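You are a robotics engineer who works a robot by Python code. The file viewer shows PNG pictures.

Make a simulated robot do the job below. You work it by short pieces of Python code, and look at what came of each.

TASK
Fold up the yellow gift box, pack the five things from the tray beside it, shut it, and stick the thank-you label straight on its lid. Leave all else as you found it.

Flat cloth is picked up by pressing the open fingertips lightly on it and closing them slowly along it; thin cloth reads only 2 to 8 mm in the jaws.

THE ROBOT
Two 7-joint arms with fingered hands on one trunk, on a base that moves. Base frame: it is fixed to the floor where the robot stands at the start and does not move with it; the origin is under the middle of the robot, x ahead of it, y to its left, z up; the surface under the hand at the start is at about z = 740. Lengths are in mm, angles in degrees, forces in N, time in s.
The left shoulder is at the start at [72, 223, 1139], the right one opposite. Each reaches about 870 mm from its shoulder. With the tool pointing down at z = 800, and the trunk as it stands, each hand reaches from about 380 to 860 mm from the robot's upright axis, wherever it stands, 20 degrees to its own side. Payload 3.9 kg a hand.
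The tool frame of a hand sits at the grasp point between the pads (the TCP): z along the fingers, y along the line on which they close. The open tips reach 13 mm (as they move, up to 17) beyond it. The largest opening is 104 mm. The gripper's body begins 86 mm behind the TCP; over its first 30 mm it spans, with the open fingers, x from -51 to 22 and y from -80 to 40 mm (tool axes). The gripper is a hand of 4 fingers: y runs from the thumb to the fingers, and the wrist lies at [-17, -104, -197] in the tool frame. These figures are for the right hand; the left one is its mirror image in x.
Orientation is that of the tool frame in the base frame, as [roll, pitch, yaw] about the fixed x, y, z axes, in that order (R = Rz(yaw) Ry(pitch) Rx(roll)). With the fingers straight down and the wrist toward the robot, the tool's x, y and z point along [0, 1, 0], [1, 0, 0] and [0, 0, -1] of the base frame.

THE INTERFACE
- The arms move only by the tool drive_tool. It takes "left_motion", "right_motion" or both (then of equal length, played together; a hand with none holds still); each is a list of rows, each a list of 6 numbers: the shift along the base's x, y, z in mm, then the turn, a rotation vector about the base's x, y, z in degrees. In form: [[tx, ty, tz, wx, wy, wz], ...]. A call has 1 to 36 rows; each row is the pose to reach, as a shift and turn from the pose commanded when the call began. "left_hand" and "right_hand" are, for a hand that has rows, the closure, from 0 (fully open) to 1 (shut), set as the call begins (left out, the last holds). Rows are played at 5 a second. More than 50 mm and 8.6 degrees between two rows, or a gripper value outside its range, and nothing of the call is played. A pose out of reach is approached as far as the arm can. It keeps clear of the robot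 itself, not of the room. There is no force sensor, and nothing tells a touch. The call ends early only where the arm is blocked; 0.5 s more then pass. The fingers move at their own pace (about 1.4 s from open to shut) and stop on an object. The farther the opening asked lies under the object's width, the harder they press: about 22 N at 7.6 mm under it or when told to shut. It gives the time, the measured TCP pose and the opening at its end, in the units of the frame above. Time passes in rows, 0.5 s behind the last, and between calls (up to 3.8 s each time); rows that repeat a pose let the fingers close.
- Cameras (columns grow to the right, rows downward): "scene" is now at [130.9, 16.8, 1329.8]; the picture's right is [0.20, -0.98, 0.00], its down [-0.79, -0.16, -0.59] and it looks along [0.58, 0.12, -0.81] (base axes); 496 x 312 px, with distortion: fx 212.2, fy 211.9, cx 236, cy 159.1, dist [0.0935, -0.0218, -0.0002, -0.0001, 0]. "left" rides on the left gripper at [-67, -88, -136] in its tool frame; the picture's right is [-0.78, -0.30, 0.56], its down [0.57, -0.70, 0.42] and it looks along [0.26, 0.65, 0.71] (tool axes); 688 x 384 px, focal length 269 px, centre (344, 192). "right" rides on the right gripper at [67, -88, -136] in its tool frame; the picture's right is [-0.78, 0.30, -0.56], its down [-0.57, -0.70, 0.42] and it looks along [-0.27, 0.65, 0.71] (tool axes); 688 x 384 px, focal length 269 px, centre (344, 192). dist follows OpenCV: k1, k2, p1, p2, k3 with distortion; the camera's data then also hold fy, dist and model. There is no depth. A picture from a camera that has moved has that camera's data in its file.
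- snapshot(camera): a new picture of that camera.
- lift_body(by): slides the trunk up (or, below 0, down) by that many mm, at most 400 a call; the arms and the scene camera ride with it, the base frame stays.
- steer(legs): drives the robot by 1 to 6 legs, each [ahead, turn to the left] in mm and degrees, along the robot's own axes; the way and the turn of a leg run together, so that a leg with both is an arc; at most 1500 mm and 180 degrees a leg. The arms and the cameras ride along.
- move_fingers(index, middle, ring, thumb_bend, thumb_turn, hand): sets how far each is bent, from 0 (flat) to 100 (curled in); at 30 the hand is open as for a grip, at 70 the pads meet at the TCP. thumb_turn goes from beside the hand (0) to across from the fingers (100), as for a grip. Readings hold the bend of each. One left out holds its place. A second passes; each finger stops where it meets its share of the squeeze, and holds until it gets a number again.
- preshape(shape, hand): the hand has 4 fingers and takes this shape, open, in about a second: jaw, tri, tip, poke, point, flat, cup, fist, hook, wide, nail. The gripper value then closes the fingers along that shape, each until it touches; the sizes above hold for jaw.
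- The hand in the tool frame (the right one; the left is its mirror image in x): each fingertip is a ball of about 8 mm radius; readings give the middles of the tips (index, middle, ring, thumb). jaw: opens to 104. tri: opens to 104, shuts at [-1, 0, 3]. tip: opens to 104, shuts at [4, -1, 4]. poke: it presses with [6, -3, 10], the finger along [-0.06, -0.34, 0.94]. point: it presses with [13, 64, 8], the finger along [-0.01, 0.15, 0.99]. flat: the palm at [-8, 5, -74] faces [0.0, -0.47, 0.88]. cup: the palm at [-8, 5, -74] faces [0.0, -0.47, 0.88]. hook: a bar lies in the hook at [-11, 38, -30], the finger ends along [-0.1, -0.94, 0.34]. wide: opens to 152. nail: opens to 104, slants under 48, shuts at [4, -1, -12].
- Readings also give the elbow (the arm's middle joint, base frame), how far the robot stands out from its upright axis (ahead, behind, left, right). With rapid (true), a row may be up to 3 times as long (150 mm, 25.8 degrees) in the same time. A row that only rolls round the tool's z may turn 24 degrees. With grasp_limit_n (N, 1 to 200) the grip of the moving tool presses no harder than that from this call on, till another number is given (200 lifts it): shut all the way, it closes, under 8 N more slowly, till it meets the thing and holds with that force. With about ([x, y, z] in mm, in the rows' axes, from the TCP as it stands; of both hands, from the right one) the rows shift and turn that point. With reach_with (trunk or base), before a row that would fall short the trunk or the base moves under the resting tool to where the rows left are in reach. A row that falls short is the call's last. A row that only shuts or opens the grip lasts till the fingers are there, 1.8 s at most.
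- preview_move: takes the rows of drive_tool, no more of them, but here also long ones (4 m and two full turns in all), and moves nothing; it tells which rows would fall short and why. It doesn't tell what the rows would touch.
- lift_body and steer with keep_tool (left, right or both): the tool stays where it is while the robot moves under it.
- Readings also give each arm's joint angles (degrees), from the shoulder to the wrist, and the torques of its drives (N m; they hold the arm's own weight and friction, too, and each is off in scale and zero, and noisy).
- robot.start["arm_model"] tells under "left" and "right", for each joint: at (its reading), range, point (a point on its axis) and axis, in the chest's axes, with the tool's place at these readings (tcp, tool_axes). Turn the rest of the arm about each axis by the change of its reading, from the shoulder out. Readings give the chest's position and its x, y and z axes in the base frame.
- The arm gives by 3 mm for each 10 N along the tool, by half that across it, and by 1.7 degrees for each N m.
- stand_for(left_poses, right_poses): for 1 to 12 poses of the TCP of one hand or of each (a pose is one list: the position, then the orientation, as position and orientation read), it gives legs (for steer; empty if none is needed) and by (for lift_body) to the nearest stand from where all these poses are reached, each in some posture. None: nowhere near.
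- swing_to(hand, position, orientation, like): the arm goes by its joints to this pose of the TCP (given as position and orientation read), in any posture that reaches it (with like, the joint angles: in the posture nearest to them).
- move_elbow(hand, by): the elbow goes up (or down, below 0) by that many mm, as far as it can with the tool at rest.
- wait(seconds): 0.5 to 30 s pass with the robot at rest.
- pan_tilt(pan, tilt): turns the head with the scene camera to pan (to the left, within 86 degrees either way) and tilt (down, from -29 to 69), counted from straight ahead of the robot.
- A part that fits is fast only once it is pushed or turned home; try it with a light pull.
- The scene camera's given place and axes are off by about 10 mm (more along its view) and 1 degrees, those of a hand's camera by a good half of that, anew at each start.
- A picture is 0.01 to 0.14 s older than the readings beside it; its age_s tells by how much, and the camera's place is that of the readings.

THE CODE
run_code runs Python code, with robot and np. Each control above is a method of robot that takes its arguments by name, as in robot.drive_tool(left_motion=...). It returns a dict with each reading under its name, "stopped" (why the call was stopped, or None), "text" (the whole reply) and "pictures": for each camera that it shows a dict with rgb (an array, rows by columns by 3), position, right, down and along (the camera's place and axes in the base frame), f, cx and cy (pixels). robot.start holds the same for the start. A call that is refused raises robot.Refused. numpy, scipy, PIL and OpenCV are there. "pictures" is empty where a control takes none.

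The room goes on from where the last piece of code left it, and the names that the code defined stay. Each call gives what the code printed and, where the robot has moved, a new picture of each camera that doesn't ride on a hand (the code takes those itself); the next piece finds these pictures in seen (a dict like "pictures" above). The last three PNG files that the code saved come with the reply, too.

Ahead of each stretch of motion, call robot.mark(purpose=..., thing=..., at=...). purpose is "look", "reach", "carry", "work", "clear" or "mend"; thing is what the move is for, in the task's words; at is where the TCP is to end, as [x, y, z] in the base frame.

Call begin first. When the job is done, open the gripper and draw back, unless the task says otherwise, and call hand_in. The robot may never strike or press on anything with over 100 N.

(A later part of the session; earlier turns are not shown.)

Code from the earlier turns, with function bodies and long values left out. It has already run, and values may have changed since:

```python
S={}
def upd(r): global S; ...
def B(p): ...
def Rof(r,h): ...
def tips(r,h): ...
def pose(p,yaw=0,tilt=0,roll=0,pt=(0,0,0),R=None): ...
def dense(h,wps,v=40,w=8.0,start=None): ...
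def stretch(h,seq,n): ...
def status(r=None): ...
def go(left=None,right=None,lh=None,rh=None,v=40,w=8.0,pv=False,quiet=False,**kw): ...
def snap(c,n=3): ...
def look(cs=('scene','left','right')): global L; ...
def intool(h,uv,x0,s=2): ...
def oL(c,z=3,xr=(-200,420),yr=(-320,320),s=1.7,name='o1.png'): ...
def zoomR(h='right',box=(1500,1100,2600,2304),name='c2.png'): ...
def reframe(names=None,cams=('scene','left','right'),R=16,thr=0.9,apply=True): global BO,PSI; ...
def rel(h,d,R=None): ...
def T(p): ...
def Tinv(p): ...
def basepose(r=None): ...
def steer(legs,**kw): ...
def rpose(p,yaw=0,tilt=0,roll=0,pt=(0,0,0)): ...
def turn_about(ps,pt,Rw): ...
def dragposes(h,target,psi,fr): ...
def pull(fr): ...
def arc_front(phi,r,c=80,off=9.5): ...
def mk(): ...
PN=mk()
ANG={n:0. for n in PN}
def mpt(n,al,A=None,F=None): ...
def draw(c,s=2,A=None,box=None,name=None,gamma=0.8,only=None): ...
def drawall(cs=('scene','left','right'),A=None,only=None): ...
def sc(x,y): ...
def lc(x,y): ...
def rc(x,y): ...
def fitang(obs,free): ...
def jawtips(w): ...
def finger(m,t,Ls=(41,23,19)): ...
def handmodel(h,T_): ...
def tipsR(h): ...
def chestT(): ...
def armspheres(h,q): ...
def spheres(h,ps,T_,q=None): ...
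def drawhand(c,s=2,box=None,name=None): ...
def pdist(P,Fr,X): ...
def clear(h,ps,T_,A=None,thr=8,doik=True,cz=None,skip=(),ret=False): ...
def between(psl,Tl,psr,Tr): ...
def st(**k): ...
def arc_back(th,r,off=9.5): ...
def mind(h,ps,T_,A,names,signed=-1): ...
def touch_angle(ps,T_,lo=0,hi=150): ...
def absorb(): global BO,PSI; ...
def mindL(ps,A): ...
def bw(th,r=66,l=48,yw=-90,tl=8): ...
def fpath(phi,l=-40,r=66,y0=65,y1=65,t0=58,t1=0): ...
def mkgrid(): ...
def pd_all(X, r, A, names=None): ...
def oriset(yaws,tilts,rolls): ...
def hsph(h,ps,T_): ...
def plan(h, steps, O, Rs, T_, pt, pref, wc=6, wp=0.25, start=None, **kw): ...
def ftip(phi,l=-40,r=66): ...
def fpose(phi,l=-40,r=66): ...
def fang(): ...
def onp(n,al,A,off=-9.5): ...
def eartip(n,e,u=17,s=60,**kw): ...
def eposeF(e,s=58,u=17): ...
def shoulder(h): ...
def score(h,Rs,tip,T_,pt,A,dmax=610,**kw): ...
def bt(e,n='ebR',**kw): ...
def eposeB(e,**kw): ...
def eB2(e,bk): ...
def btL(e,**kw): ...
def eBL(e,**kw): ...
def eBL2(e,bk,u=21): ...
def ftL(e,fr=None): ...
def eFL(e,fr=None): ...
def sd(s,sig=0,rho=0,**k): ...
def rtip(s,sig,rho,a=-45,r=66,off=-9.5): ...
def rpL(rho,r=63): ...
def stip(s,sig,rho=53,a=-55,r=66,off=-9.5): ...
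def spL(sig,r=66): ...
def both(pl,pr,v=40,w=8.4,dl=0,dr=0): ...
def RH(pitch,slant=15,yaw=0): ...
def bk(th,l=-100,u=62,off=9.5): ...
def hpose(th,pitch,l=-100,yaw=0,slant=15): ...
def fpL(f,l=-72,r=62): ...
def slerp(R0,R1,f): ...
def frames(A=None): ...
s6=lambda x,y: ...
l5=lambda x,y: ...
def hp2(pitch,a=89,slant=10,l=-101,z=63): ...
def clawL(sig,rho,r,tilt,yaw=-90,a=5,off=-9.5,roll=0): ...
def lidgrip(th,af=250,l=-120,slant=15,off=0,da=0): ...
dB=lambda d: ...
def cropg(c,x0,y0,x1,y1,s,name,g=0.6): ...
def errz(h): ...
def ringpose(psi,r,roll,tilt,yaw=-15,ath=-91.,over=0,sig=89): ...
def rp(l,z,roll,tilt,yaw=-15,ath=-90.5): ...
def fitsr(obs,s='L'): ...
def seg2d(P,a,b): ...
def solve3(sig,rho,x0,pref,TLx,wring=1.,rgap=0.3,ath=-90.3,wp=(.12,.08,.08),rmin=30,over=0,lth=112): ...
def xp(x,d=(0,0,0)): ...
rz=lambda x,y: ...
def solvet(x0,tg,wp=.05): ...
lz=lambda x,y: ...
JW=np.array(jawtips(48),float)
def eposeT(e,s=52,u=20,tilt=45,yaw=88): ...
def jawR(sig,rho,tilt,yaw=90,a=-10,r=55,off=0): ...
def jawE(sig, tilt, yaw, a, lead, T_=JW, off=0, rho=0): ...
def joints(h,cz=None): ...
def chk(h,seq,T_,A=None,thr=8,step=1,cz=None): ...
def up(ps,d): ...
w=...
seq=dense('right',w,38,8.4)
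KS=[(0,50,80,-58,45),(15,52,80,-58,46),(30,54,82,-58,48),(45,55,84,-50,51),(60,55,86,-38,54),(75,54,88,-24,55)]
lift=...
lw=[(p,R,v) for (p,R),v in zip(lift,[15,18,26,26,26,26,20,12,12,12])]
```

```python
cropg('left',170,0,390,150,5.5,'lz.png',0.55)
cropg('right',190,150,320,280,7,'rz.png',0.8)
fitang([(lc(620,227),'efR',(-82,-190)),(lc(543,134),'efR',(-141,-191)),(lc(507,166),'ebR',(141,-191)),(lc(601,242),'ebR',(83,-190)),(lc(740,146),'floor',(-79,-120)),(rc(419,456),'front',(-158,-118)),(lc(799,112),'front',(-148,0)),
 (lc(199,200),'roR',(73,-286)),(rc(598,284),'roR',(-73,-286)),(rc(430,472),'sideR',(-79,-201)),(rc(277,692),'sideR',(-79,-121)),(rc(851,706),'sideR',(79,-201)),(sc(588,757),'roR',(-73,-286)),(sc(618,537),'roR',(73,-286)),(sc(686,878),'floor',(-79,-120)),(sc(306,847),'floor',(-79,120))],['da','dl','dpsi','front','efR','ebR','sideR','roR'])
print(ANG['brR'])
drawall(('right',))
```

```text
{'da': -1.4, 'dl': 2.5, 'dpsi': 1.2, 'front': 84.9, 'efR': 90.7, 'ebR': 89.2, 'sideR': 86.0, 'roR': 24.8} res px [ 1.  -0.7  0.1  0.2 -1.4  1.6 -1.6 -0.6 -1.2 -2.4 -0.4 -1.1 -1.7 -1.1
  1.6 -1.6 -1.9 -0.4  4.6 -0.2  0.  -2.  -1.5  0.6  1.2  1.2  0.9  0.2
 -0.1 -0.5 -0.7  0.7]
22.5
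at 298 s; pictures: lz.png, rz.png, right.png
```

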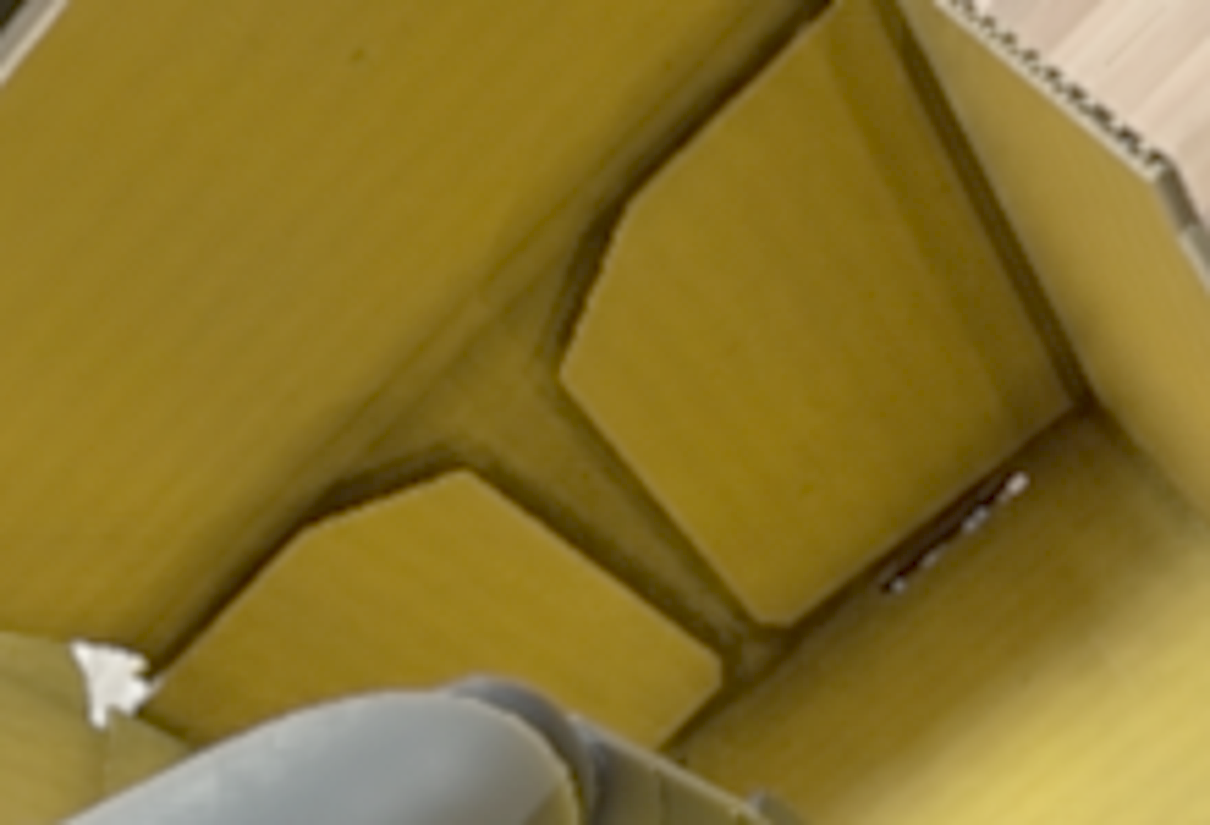

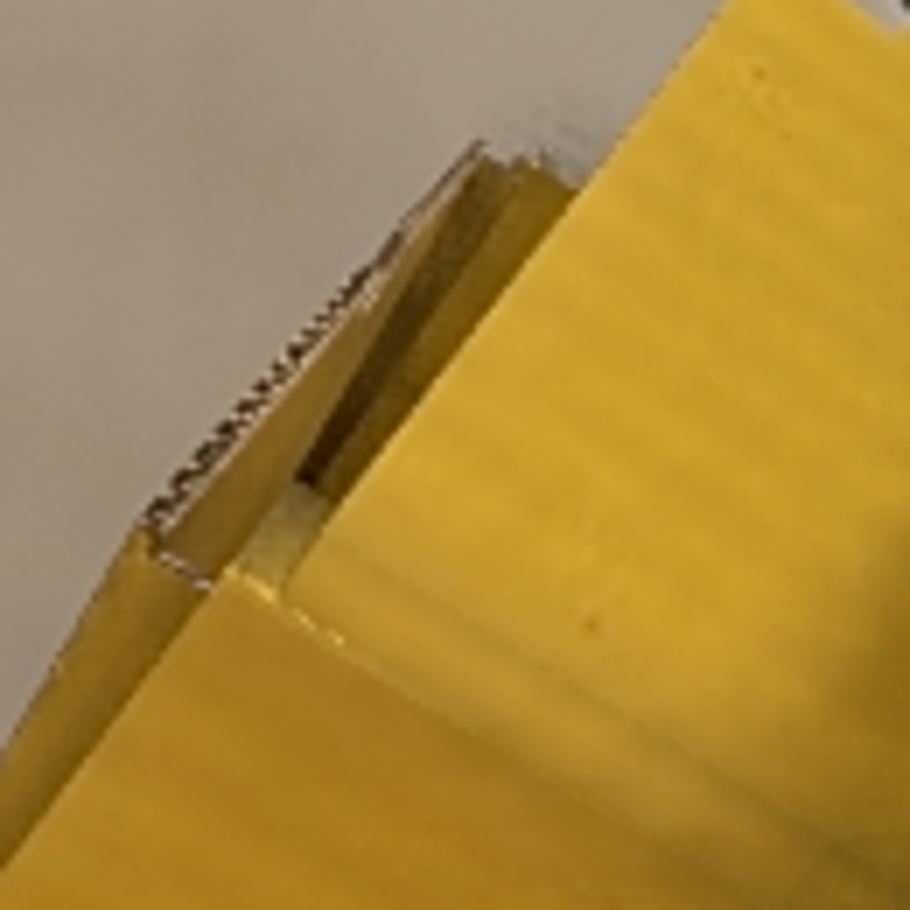

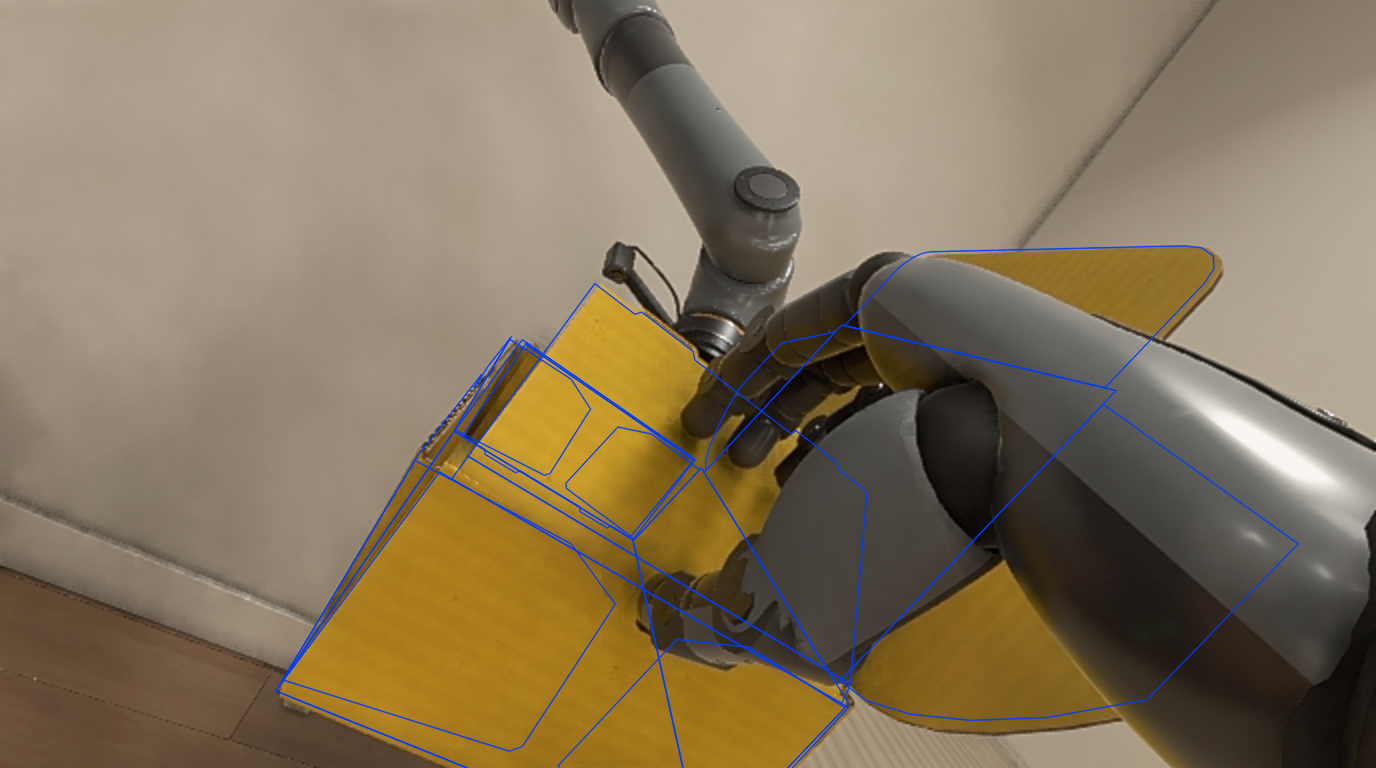

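```python
absorb()
TRr=np.array(S['right_fingertips']); TLl=np.array(S['left_fingertips'])*[-1,1,1]; print(TRr)
curL=(np.array(S['left_position']),Rof(S,'left'))
def thp(l,z,tilt,a=-10,yaw=90): return pose((a,l,z),yaw,tilt,0,pt=TRr[3])
def rho_of(ps,T_,sig=88):
    X,tg=spheres('right',ps,T_); X[:,:3]=B(X[:,:3]); FI=np.array([t[:-1] in('index','middle','ring') for t in tg])
    for rho in np.arange(20,182,1.):
        F=frames(sd('R',sig,rho)); d,s,Y=pdist(PN['roR'],F['roR'],X[FI])
        if (-s-1.5-X[FI,3]).min()>0: i=d.argmin(); return rho,round(-Y[i,1]-209.7)
for k in[(-135,82,37),(-133.5,73,27),(-133,67,18),(-132.5,60,11),(-132.5,50,7),(-132,40,5),(-132,36,0)]:
    ps=thp(*k); rr=rho_of(ps,TRr); print(k,B(ps[0]).round(),rr,clear('right',ps,TRr,sd('R',88,rr[0]),thr=5,doik=False),between(curL,TLl,ps,TRr), clear('left',curL,TLl,sd('R',88,rr[0]),thr=12,doik=False,skip=('floor',)))
```

```text
box T [306.1 441.6 739. ] -3.0
[[ 10.   30.8   4.2]
 [-11.   31.4   3.7]
 [-31.6  32.3   1.1]
 [ -0.6 -32.2   3.4]]
(-135, 82, 37) [ -11. -111.  104.] (np.float64(64.0), 46) sideR-thumbT:2 brR-thumbT:2 roR-indexT:0 roR-middleT:1 hands indexP/middleT:75 TABLE indexT:2
(-133.5, 73, 27) [ -11. -106.   91.] (np.float64(88.0), 43) sideR-thumbT:1 brR-thumbT:4 roR-indexT:0 roR-middleT:1 hands middleP/ringT:61 TABLE indexT:2
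(-133, 67, 18) [ -11. -103.   80.] (np.float64(107.0), 44) sideR-thumbT:0 roR-indexT:1 roR-middleT:1 hands middleP/ringT:51 TABLE indexT:2
(-132.5, 60, 11) [ -11. -102.   69.] (np.float64(122.0), 49) efR-thumbT:5 sideR-thumbT:-0 roR-indexT:1 roR-middleT:1 hands middleP/ringT:43 TABLE indexT:2
(-132.5, 50, 7) [ -11. -101.   57.] (np.float64(134.0), 55) efR-thumbT:5 sideR-thumbT:0 roR-indexT:1 roR-middleT:1 hands middleP/ringM:36 TABLE indexT:2
(-132, 40, 5) [ -11. -100.   46.] (np.float64(142.0), 62) efR-thumbT:4 sideR-thumbT:0 roR-indexT:1 roR-middleT:2 hands middleP/ringM:30 TABLE indexT:2
(-132, 36, 0) [ -11. -100.   39.] (np.float64(147.0), 69) efR-thumbT:4 sideR-thumbT:0 sideR-thumbB:1 brR-thumbB:1 brR-thumbP:3 roR-indexT:1 roR-middleT:2 hands middleP/ringM:26 TABLE indexT:2
at 298 s; pictures: none, as the robot has not moved
```

```python
w=[thp(*k) for k in[(-135,82,37),(-133.3,73,27),(-132.7,67,18),(-132.3,60,11)]]
robot.mark(purpose='work',thing='right roll-over of the gift box',at=[float(x) for x in w[-1][0]])
go(right=w,v=9,w=5.5)
ANG.update(sd('R',88,122))
look(); drawall(('scene','right','left'))
```

```text
t 300.2 rows 8 chest z 1218.1
 left B=[ 9.7 38.3 15.4] err=[-0.6 -2.  12.4] rot=[-0.6 -0.1  0.3] w=68.6 jaw bend=[44.0, 45.0, 43.0, 44.0, 99.0]
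   q=[39.6, 62.1, -68.0, 103.5, 99.8, -45.2, -63.1] tq=[3.44, 6.58, 0.64, -0.71, -0.85, -0.39, -0.53]
   tipsB=[[-1.9, -3.0, 10.4], [19.9, -2.9, 11.9], [41.9, -5.7, 16.5], [9.3, 84.0, 11.5]]
 right B=[ -9.5 -99.6  67.5] err=[ 1.1  1.7 -2. ] rot=[ 0.2 -0.3 -0. ] w=47.4 jaw bend=[52.0, 52.0, 51.0, 52.0, 100.0]
   q=[16.0, 32.6, -43.0, 112.3, 63.8, -59.3, -39.9] tq=[10.31, 0.36, 3.84, 5.25, -0.49, 0.32, -0.1]
   tipsB=[[-19.3, -67.7, 71.1], [1.4, -68.4, 69.8], [22.1, -67.7, 72.9], [-8.9, -130.5, 57.9]]
at 300 s; pictures: scene, scene.png, right.png, left.png
```

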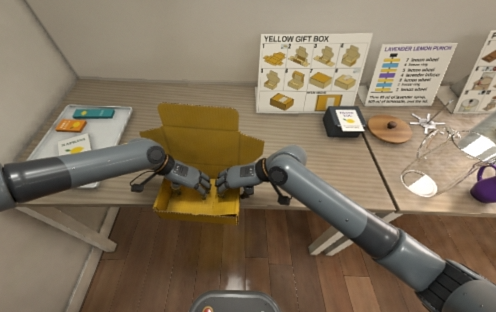

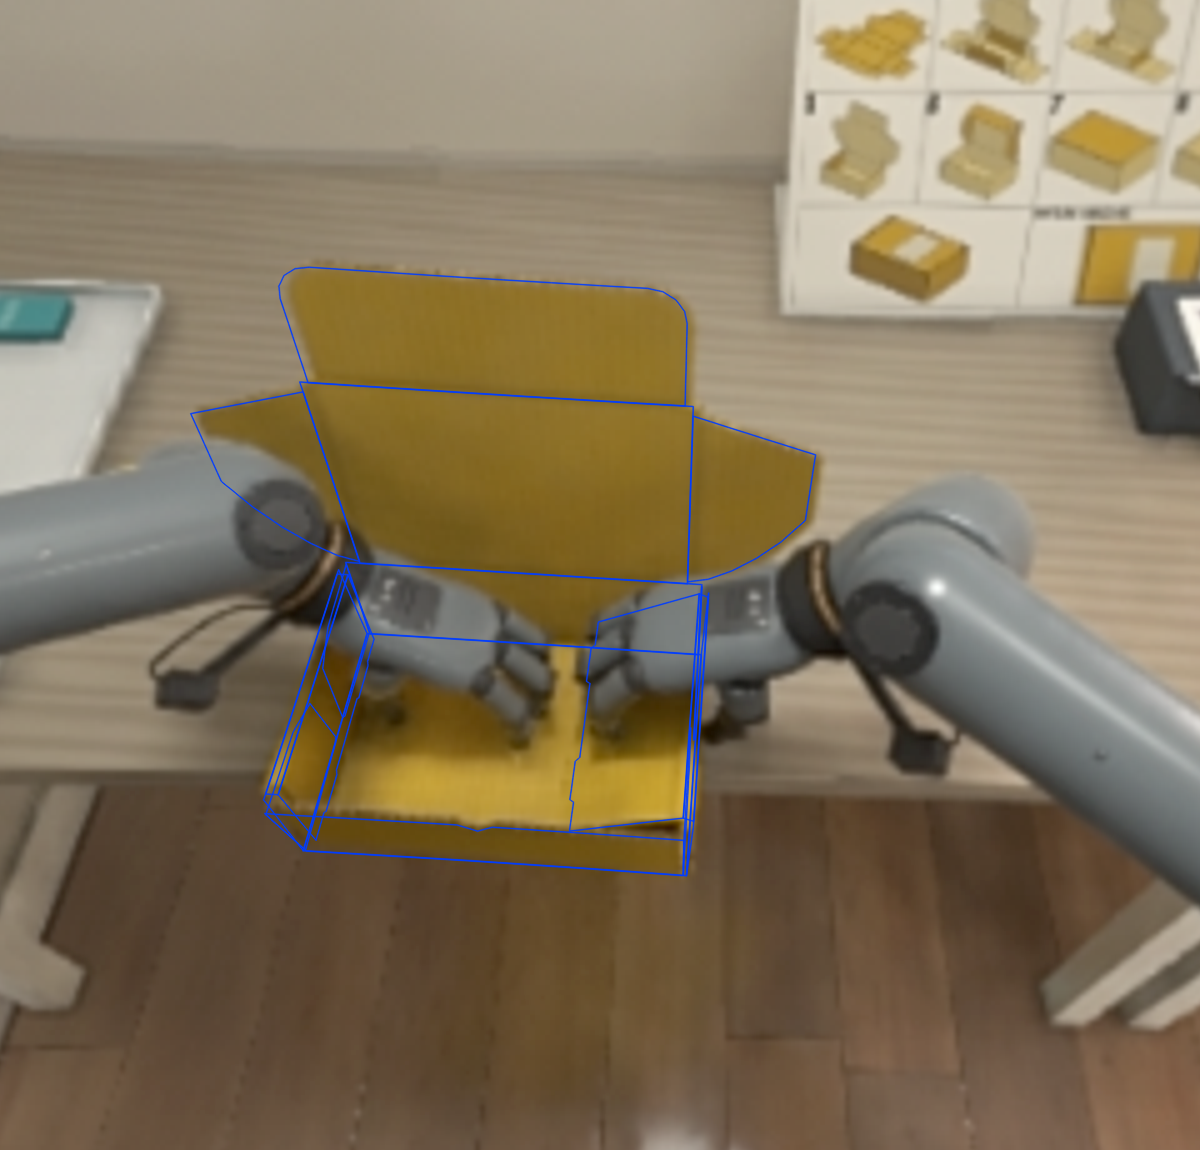

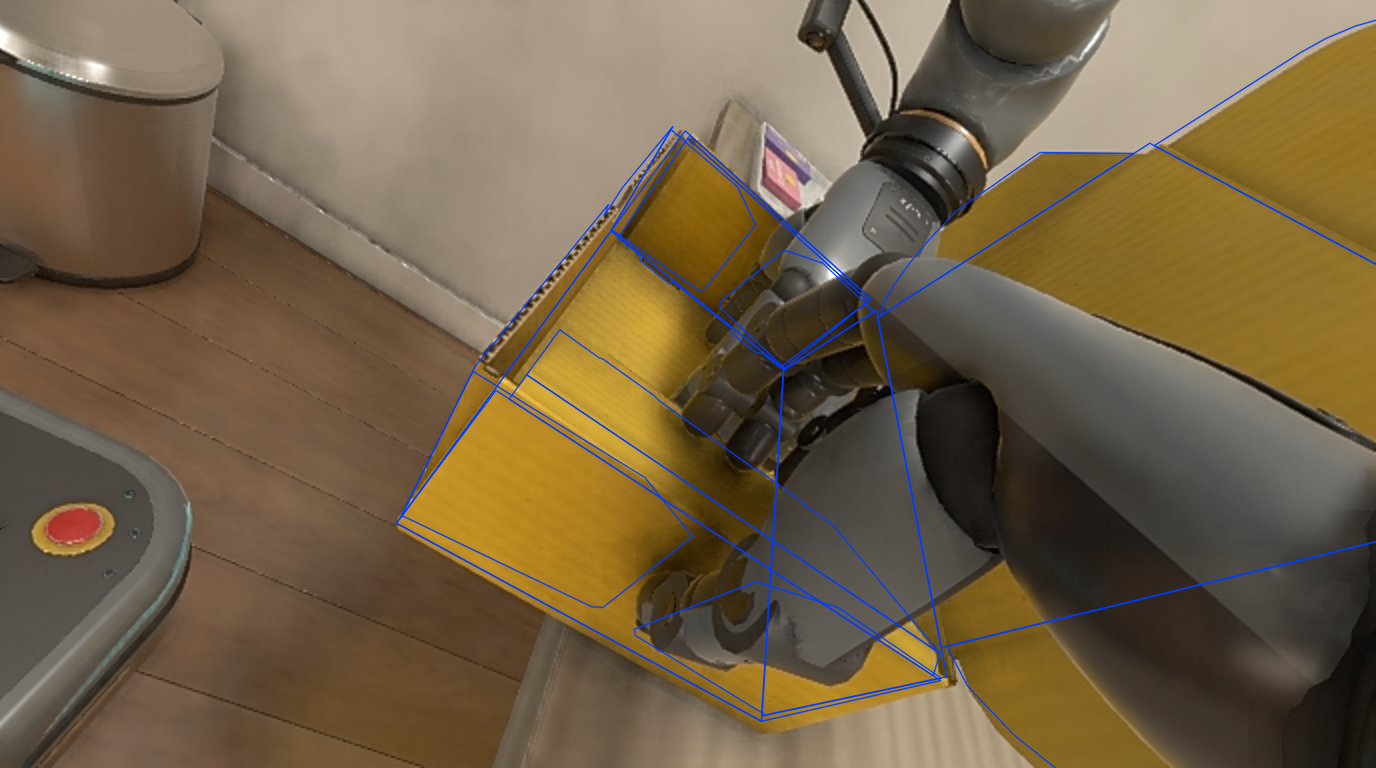

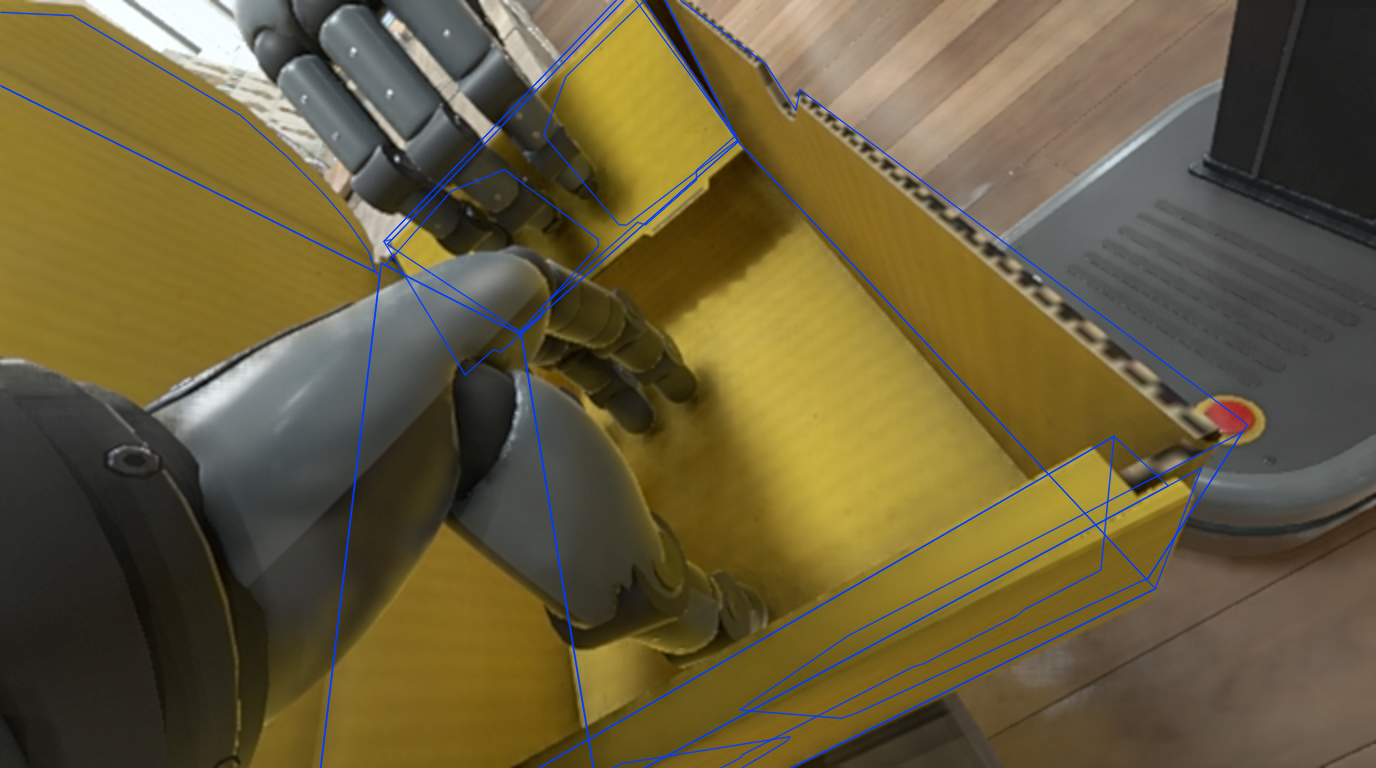

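```python
w=[thp(-132.8,50,7),thp(-132.6,41,5)]
tgt=pose((-10,-127,38),90,0)
robot.mark(purpose='work',thing='right roll-over of the gift box',at=[float(x) for x in tgt[0]])
go(right=w,v=11,w=5.5,quiet=True)
rows=dense('right',[tgt],6,8); rows=rows+[rows[-1]]*7
go(right=rows,rh=1.0,v=50,w=8.55)
ANG.update(sd('R',90,180))
look(); drawall(('right','left'))
cropg('left',170,0,390,190,5.5,'lz.png',0.55)
```

```text
t 303.9 rows 12 chest z 1218.0
 left B=[ 9.7 38.5 15.4] err=[-0.5 -1.8 12.4] rot=[-0.6  0.   0.3] w=68.7 jaw bend=[44.0, 45.0, 43.0, 44.0, 99.0]
   q=[39.6, 62.1, -68.0, 103.5, 99.7, -45.2, -63.0] tq=[3.51, 6.77, 0.44, -0.89, -1.07, -0.38, -0.49]
   tipsB=[[-2.5, -3.5, 10.6], [20.0, -2.8, 11.9], [42.0, -5.6, 16.5], [9.4, 84.1, 11.5]]
 right B=[  -9.1 -125.5   35.6] err=[ 0.9  1.5 -2.4] rot=[ 0.5 -0.1  0.2] w=28.6 jaw bend=[50.0, 50.0, 52.0, 70.0, 100.0]
   q=[18.4, 33.1, -47.5, 109.9, 56.4, -63.6, -35.2] tq=[10.95, 0.96, 5.08, 5.48, -0.63, 0.38, -0.13]
   tipsB=[[-19.4, -91.4, 32.1], [1.0, -92.4, 31.3], [22.3, -93.4, 34.6], [-9.3, -134.3, 33.7]]
at 304 s; pictures: scene, right.png, left.png, lz.png
```

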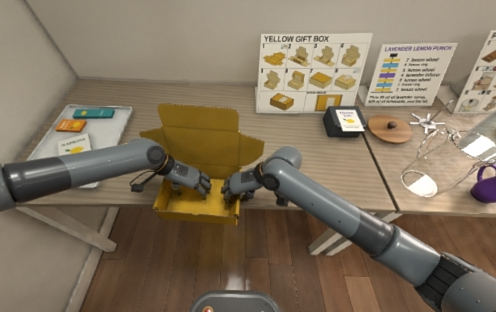

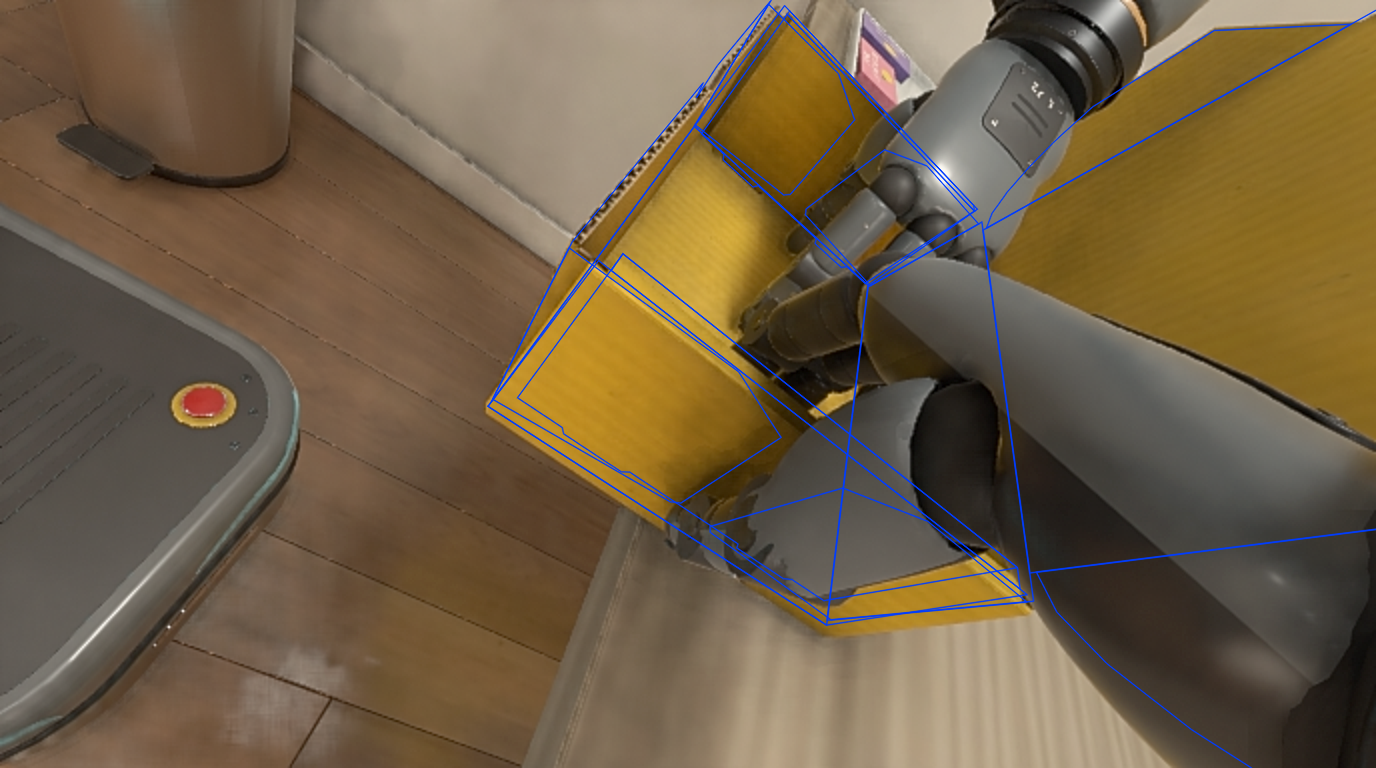

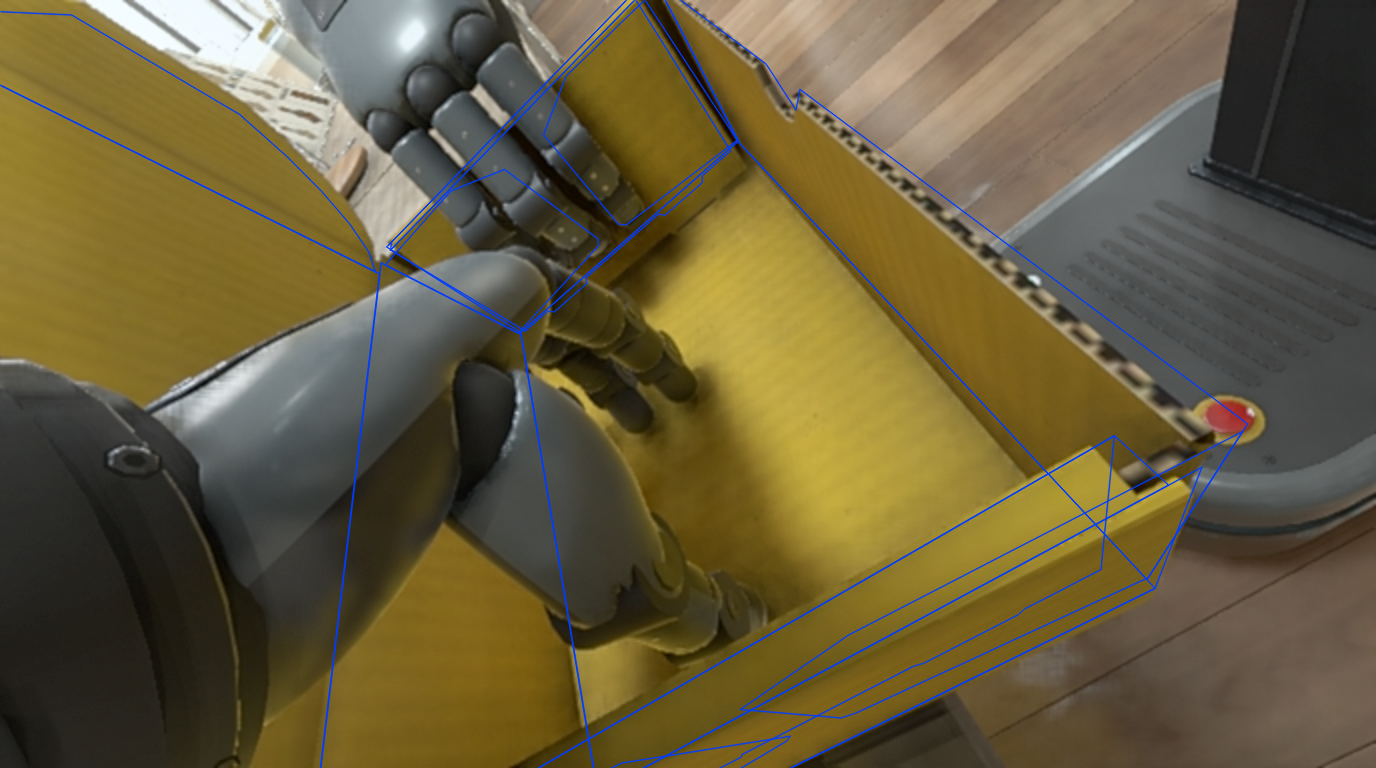

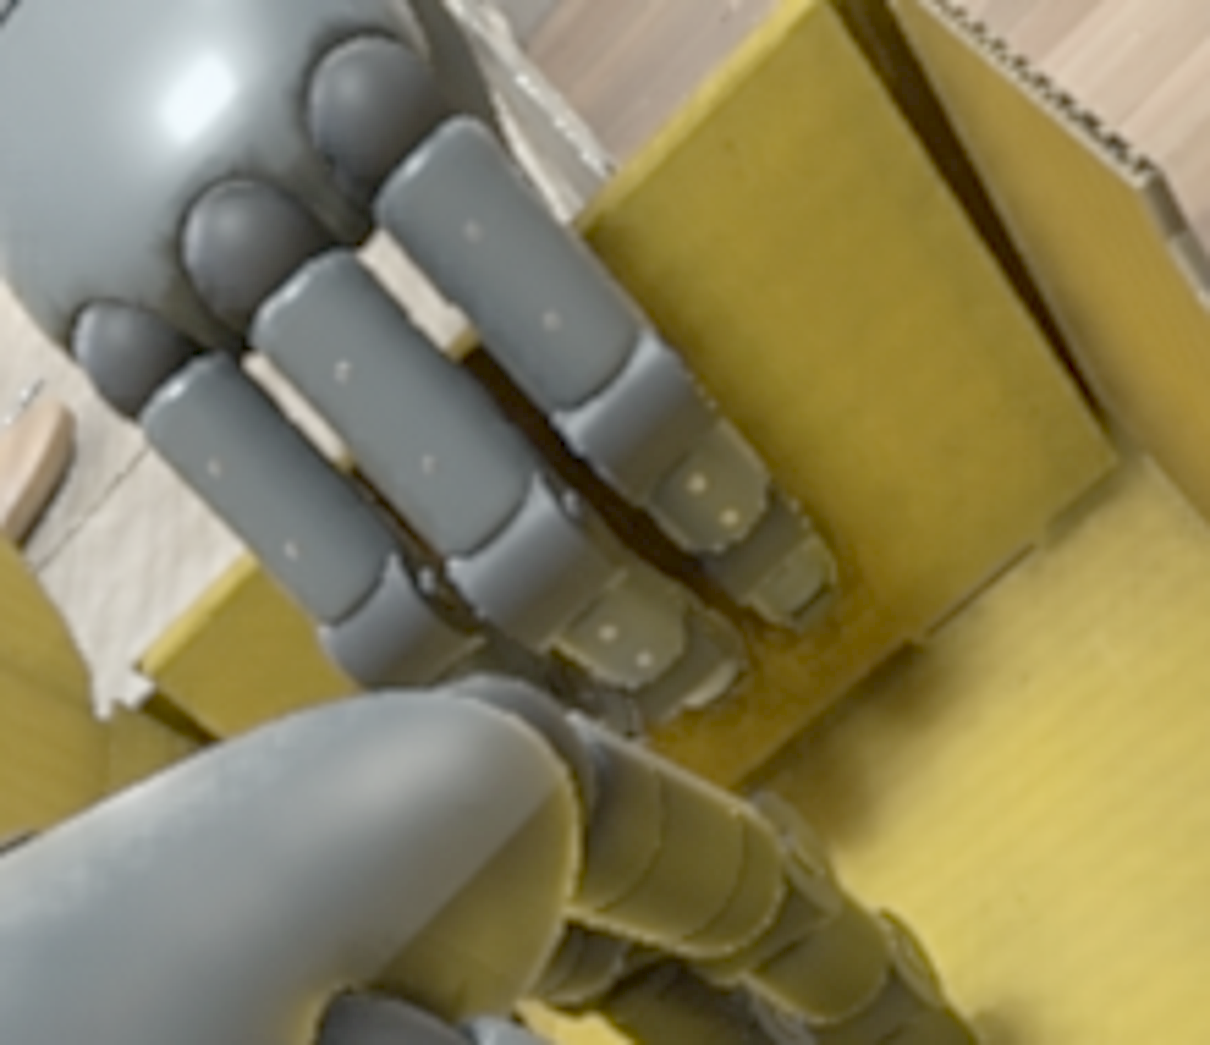

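```python
r=robot.snapshot(camera='left'); print({k:v for k,v in r.items() if k.startswith('right_') or k=='time_s'})
look(()); cropg('left',170,0,390,190,5.5,'lz.png',0.55)
```

```text
{}
at 304 s; pictures: lz.png
```

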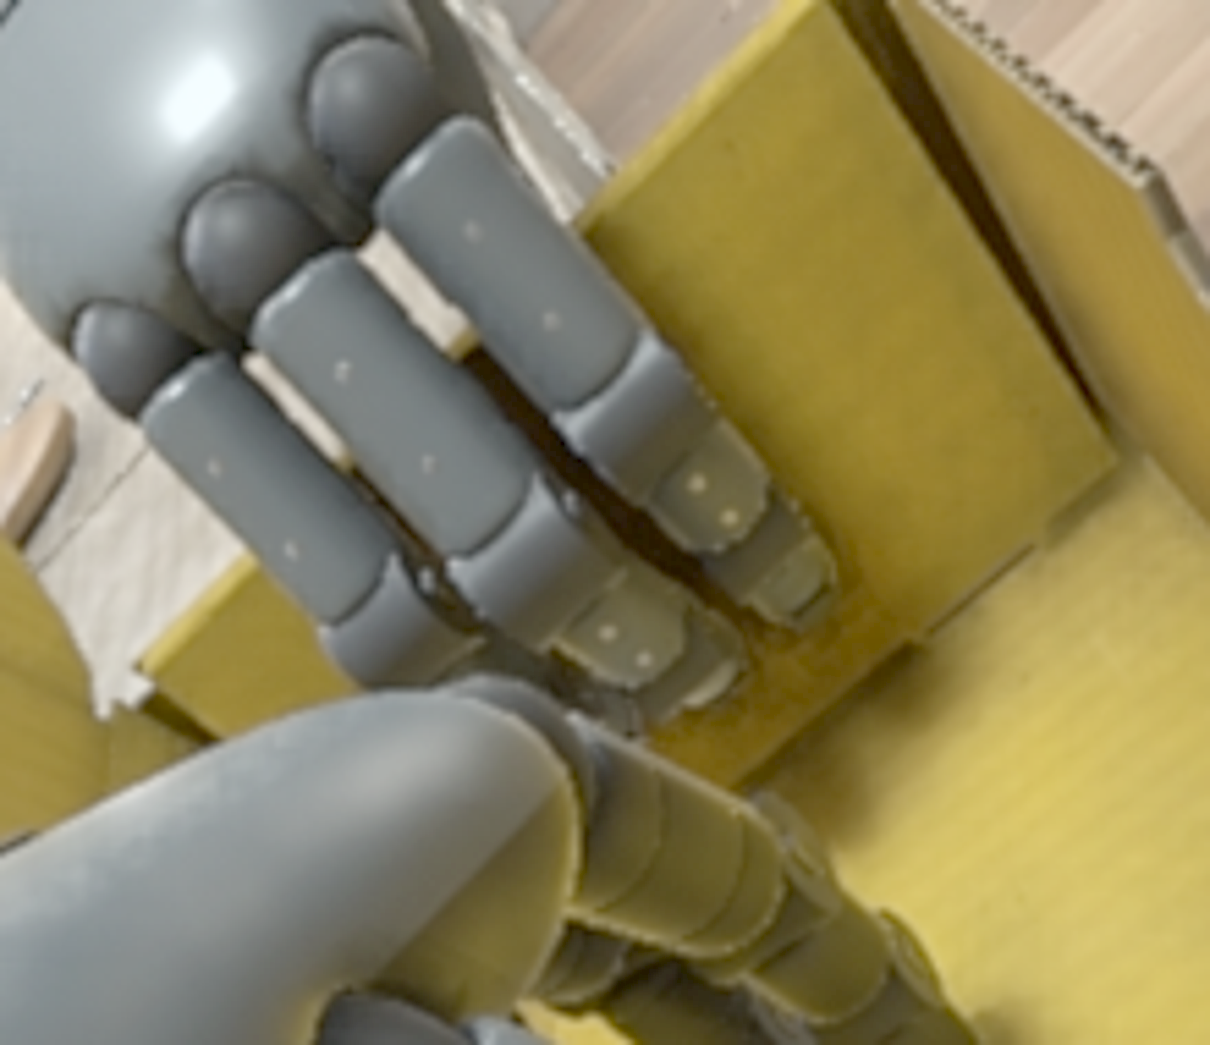

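```python
r=upd(robot.move_fingers(index=72,middle=72,ring=72,thumb_bend=84,hand='right')); status()
look(()); cropg('left',170,0,390,190,5.5,'lz.png',0.55)
```

```text
left B=[ 9.7 38.2 15.4] err=[-0.6 -2.1 12.4] rot=[-0.6  0.   0.2] w=68.5 jaw bend=[44.0, 45.0, 43.0, 44.0, 99.0]
   q=[39.6, 62.1, -68.0, 103.4, 99.9, -45.2, -63.2] tq=[3.83, 6.41, 0.41, -0.21, -0.93, -0.22, -0.45]
   tipsB=[[-2.9, -2.5, 10.8], [19.8, -3.0, 11.9], [41.9, -5.8, 16.5], [9.4, 83.9, 11.5]]
 right B=[  -9.3 -127.7   35.8] err=[ 0.7 -0.7 -2.2] rot=[ 0.9 -0.3  0.6] w=22.0 fingers bend=[49.0, 50.0, 52.0, 75.0, 100.0]
   q=[18.2, 33.4, -47.3, 110.0, 57.0, -63.4, -36.0] tq=[10.8, -0.65, 4.1, 5.89, 0.01, 0.89, 0.12]
   tipsB=[[-18.8, -95.0, 29.8], [1.1, -95.5, 30.2], [22.3, -97.7, 34.6], [-10.2, -129.5, 34.6]]
at 305 s; pictures: scene, lz.png
```

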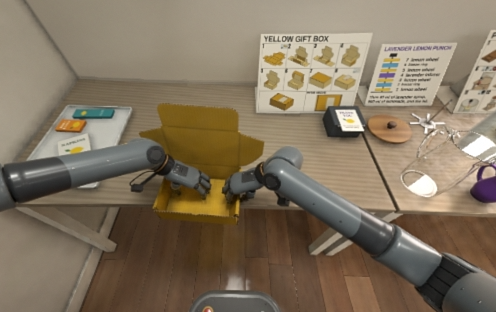

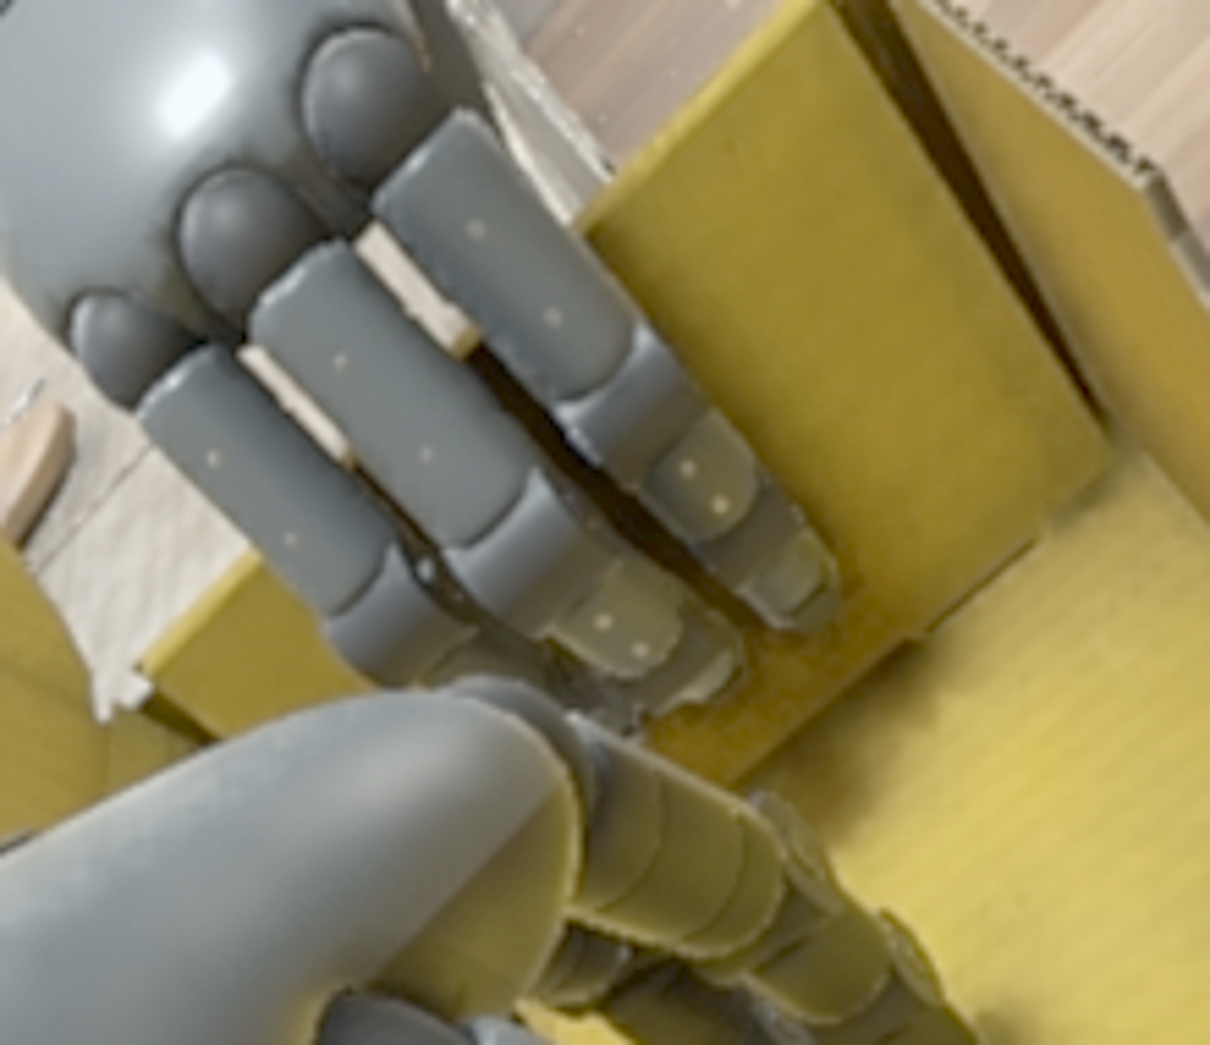

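```python
look(()); cropg('left',280,40,400,160,9,'lz.png',0.55); cropg('right',230,90,400,230,7,'rz.png',0.7)
ANG.update(sd('R',89,168)); drawall(('left',),only=('roR','floor'))
```

```text
at 305 s; pictures: lz.png, rz.png, left.png
```

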